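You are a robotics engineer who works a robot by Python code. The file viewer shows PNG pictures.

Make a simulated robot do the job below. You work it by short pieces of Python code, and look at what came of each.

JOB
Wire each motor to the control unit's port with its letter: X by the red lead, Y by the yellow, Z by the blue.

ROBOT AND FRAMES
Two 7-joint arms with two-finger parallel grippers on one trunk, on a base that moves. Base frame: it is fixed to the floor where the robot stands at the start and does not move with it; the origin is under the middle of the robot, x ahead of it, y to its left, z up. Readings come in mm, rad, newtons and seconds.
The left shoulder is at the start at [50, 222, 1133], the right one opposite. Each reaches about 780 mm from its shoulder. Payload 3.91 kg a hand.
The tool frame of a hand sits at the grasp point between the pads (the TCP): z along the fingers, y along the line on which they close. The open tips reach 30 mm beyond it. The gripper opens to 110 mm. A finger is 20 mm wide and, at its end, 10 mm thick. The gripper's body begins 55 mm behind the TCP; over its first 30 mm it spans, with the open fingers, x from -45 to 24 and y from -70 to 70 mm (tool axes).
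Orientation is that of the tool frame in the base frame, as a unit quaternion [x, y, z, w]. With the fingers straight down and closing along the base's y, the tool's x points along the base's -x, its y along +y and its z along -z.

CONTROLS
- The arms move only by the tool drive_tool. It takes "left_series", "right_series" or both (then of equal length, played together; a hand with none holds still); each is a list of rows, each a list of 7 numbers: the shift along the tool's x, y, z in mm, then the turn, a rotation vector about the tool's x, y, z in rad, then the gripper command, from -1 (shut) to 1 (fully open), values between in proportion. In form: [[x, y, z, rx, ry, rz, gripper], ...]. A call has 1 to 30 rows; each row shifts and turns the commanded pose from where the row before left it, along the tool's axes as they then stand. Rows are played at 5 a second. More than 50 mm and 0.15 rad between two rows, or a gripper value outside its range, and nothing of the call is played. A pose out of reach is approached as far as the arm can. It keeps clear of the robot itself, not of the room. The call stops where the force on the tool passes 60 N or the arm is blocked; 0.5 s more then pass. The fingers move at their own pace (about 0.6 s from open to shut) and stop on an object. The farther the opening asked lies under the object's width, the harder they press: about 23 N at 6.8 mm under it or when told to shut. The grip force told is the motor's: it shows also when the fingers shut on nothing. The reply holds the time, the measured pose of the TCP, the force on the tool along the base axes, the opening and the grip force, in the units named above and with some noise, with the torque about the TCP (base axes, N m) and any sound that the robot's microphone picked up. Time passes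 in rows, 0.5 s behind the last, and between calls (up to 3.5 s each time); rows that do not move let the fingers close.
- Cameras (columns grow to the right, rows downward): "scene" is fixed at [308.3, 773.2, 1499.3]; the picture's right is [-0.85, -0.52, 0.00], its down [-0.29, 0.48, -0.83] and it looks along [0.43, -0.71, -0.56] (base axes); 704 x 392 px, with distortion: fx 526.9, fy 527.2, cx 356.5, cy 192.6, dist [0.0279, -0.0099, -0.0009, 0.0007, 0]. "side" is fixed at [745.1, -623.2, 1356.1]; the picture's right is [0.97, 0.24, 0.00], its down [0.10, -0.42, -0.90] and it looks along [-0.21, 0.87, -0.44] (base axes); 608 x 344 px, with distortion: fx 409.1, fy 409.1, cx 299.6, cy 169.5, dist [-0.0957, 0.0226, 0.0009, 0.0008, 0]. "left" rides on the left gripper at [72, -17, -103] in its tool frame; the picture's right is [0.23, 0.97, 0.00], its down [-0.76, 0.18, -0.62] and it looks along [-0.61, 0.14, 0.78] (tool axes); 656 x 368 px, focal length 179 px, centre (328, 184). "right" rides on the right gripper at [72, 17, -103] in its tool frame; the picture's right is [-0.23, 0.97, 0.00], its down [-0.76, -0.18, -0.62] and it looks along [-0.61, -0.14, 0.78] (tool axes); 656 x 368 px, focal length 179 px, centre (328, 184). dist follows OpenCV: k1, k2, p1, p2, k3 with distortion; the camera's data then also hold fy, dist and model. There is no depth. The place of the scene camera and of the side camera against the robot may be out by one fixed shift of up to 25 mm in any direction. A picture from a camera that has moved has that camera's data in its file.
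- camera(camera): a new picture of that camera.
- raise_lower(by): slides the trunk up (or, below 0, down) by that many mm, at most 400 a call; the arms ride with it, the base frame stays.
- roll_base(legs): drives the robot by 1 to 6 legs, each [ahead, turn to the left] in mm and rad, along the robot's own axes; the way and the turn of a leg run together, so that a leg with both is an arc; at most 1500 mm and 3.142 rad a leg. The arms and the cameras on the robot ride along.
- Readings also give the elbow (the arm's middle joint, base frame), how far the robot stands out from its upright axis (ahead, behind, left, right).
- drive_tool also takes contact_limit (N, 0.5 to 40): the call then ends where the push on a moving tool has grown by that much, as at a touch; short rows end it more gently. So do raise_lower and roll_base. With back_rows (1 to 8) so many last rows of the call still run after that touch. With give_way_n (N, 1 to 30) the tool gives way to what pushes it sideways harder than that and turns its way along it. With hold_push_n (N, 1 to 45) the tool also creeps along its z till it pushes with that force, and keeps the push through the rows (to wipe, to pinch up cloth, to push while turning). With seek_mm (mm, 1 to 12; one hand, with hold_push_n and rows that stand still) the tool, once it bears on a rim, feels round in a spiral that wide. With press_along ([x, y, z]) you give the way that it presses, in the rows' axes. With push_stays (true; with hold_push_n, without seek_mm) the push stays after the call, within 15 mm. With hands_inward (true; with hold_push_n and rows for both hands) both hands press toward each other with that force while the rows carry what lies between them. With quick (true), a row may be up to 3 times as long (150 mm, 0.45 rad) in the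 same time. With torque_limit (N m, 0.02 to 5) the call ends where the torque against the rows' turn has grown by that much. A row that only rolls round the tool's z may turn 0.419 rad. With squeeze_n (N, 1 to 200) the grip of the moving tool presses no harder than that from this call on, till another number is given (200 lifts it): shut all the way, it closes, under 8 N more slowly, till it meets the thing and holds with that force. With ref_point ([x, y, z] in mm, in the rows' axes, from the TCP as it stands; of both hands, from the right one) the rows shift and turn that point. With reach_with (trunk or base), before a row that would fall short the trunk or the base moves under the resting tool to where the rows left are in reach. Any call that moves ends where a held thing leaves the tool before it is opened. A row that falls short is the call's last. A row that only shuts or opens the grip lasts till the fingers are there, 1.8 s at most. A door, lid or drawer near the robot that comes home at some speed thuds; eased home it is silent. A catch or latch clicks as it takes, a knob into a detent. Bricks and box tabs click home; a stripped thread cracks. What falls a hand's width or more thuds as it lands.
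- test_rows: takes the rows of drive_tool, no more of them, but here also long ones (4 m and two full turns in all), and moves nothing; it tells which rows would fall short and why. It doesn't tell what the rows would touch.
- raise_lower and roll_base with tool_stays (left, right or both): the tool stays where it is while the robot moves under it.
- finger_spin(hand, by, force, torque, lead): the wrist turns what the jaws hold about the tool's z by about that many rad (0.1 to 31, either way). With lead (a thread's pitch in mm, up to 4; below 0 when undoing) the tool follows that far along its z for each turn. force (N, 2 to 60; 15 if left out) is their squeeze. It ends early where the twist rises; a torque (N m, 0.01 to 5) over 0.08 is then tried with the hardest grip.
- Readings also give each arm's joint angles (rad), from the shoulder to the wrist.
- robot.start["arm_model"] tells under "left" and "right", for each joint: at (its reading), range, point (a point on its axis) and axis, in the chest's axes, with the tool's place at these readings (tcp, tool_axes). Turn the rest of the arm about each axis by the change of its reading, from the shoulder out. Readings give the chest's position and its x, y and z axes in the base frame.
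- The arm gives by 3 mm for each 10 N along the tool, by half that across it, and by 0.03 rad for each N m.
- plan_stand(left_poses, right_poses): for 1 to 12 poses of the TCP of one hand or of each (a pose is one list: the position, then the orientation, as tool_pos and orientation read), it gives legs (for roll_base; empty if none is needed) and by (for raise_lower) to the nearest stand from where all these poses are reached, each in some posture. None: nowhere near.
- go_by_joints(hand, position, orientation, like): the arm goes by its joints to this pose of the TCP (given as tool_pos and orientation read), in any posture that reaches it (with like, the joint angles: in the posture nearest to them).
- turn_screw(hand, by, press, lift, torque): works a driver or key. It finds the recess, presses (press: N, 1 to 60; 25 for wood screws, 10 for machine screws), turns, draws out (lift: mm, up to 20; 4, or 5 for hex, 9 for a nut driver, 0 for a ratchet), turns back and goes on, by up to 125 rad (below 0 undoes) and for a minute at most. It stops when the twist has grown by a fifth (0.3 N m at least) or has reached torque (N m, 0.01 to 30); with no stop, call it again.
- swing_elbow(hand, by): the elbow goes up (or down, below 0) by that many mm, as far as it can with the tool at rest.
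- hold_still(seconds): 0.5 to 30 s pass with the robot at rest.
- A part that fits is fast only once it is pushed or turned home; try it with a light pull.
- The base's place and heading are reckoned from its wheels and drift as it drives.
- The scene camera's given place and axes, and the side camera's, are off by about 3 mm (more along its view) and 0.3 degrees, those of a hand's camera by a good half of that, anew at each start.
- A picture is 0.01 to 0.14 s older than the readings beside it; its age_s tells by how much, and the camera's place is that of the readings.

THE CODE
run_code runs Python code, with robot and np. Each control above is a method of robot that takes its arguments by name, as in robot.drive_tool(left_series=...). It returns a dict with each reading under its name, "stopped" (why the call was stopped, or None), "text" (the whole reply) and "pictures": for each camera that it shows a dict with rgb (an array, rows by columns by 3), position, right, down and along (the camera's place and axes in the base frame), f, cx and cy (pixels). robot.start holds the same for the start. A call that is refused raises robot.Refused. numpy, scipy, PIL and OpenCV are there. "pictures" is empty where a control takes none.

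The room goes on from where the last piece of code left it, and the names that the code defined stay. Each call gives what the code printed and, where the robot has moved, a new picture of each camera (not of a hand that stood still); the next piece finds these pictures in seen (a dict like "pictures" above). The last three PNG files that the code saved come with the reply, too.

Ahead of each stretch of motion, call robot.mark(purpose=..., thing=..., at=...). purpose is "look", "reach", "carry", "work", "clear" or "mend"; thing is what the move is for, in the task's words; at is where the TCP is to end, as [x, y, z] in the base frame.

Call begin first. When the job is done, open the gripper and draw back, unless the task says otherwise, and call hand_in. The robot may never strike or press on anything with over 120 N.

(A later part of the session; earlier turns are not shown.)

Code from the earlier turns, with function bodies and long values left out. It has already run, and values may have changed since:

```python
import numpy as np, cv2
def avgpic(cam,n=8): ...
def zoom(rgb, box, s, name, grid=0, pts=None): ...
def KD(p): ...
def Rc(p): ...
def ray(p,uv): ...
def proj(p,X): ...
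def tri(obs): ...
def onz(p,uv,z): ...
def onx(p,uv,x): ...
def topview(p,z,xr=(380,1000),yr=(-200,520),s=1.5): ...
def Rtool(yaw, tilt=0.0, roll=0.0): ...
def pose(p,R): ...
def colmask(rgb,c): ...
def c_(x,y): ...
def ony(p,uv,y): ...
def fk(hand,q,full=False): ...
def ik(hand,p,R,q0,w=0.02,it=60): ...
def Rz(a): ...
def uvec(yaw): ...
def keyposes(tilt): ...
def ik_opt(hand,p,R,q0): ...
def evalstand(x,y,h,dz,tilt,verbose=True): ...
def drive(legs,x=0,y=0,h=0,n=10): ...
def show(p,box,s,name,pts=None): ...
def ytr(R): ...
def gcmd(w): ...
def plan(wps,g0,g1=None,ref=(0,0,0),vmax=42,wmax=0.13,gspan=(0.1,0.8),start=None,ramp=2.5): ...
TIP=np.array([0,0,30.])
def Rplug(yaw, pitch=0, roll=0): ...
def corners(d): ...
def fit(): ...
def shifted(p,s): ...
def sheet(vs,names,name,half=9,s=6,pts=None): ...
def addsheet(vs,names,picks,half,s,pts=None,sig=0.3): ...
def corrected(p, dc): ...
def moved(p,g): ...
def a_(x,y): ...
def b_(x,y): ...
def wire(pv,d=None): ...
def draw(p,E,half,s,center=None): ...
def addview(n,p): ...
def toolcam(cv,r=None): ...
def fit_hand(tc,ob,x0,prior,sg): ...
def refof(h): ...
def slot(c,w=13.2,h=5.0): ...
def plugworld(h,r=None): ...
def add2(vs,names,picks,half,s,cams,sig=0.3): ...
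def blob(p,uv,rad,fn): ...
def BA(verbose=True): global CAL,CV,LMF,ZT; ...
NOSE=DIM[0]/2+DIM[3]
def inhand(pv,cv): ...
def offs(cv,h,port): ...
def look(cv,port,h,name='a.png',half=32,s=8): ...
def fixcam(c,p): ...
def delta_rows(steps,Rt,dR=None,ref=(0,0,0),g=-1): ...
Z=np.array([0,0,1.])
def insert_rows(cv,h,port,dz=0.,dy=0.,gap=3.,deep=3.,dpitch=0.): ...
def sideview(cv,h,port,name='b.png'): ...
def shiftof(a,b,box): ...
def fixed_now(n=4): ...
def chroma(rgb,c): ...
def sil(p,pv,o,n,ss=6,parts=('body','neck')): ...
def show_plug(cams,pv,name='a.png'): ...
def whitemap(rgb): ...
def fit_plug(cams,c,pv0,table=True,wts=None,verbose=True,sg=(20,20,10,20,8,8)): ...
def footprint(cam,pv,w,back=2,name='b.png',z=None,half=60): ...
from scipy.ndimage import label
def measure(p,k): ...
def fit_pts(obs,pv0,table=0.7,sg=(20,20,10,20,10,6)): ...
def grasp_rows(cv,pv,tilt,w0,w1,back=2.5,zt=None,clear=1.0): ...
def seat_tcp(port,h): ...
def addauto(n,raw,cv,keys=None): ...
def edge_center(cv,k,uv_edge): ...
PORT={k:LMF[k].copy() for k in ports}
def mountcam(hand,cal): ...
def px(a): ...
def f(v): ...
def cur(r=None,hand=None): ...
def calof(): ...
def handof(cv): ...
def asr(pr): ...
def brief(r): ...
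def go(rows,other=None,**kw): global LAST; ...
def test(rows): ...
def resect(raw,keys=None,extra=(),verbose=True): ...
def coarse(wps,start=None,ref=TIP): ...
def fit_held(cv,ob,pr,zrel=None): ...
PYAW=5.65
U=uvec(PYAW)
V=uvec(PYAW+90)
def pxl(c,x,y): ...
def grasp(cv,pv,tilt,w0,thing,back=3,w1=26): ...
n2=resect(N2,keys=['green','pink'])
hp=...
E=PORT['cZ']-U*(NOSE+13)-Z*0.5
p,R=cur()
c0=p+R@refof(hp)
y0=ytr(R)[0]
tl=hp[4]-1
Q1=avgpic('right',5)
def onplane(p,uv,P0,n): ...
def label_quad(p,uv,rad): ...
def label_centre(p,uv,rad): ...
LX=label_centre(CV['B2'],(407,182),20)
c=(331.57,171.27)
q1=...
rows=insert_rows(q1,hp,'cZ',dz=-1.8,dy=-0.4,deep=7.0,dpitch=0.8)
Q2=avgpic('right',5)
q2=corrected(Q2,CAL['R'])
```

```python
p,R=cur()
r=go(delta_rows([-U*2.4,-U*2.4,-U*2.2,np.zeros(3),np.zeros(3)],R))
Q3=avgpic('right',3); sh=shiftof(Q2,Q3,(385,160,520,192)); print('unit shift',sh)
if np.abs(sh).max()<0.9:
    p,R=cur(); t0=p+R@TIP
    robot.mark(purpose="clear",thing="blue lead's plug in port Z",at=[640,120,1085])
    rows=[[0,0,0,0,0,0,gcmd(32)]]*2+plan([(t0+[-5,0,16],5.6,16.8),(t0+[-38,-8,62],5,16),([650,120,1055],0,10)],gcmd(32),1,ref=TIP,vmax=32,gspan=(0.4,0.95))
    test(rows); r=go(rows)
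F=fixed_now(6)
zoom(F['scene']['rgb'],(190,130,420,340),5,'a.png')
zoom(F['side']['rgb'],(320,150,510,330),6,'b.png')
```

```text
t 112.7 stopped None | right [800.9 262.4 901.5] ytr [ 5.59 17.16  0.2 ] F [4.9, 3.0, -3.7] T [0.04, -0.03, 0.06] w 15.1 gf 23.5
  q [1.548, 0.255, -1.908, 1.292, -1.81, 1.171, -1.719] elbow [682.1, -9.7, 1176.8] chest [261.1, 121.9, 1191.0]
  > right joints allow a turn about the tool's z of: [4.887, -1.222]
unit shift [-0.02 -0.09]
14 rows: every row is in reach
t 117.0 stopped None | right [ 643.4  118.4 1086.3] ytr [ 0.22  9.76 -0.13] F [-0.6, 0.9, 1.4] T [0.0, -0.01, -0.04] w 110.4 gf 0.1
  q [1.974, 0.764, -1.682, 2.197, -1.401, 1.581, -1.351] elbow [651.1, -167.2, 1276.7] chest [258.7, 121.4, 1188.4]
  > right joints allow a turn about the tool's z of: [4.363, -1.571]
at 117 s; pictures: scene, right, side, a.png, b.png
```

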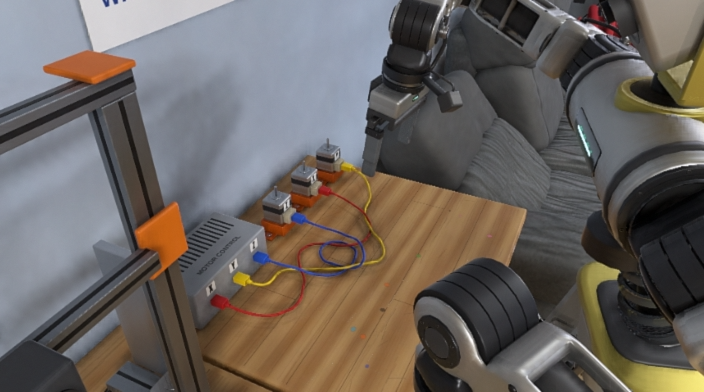

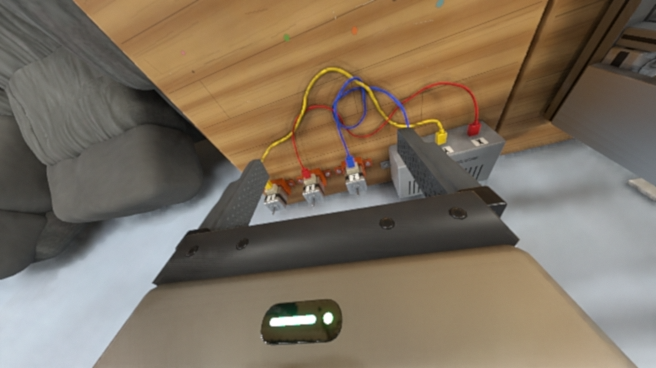

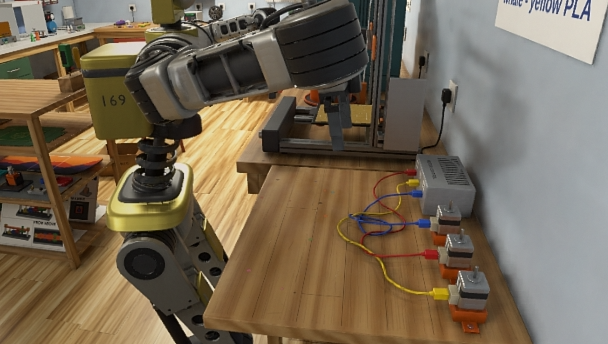

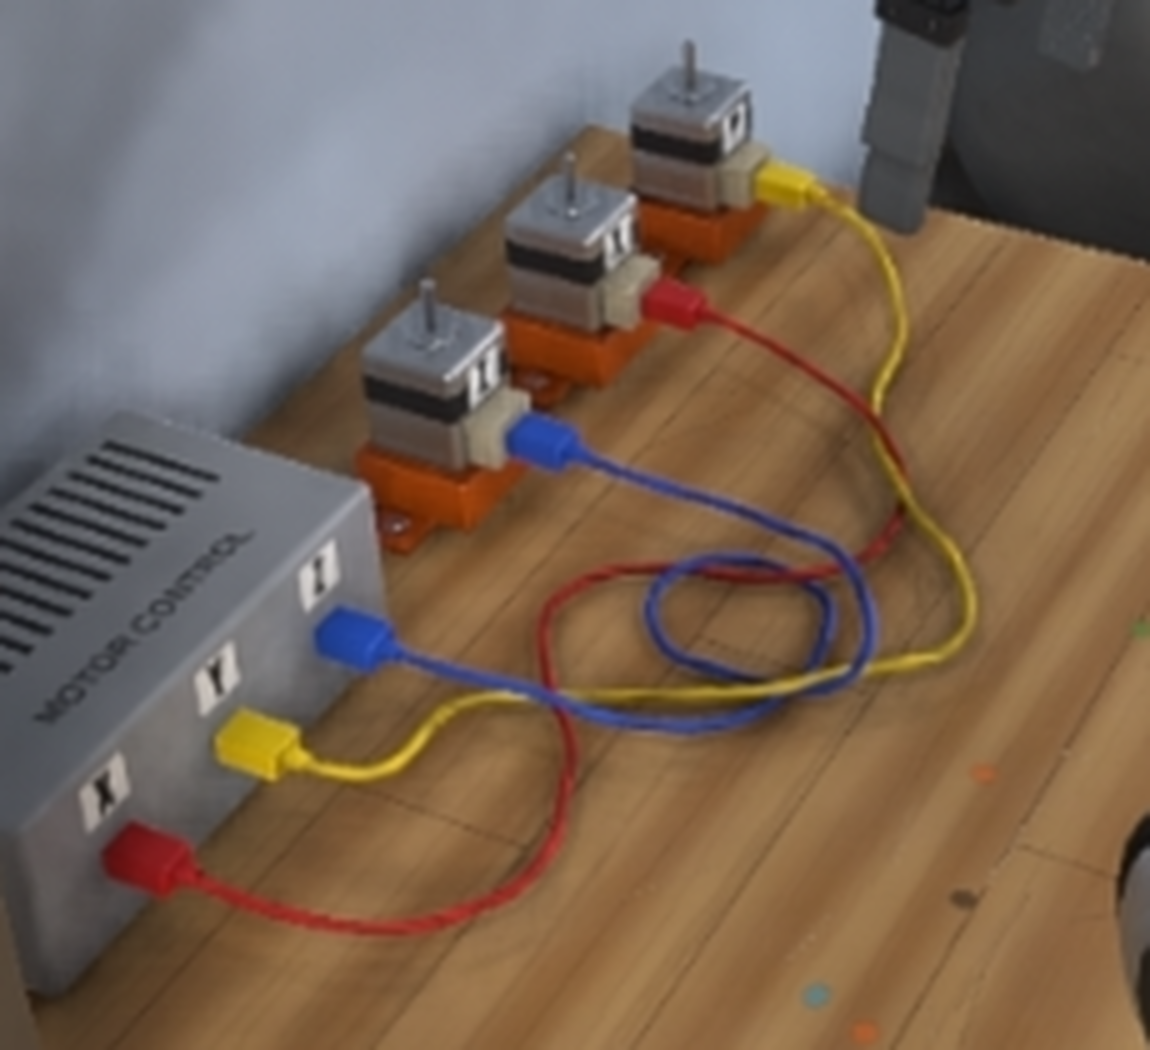

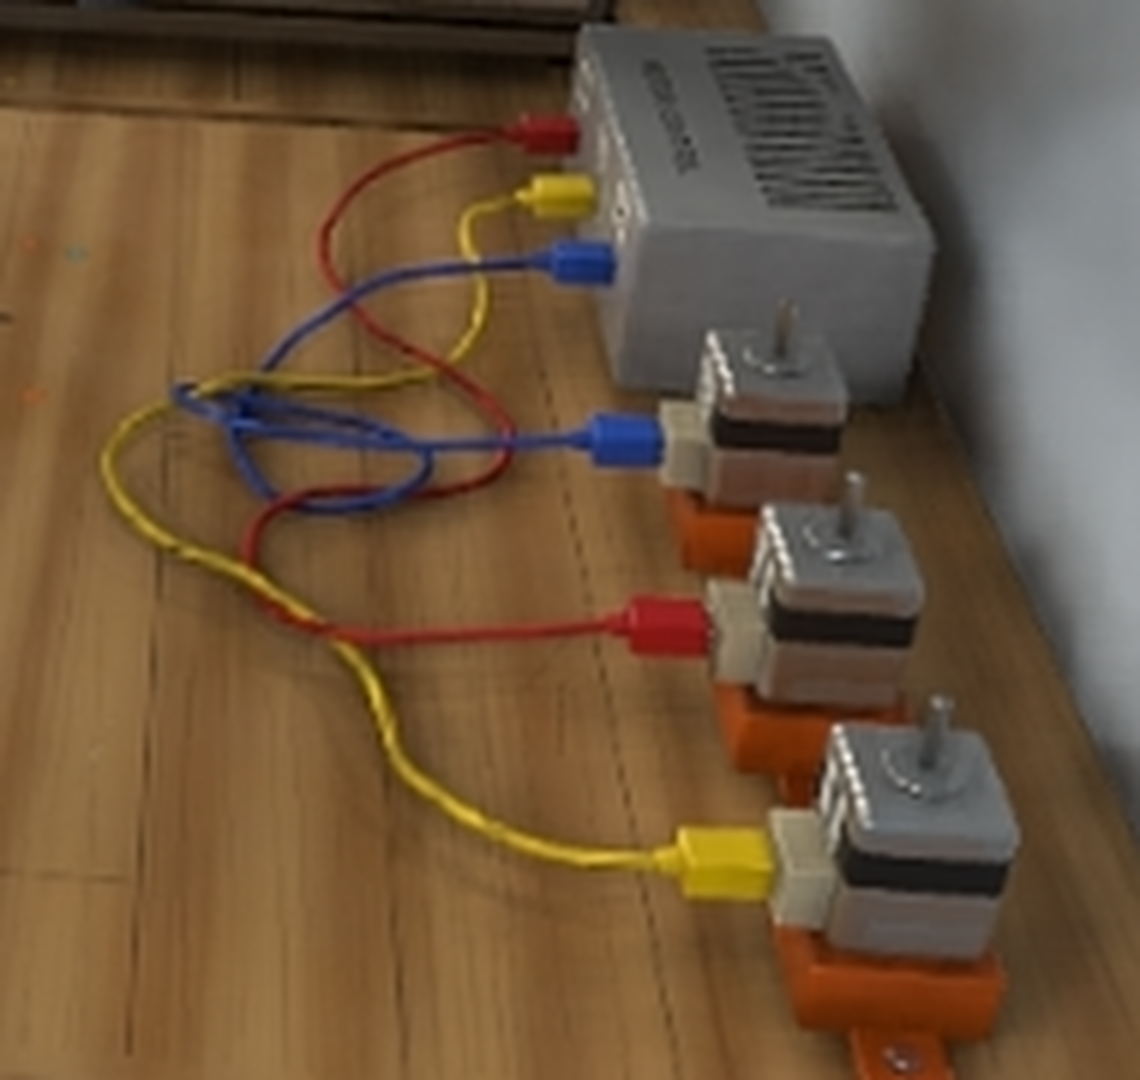

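Request:
hand_in()

```text
Handed in.
```

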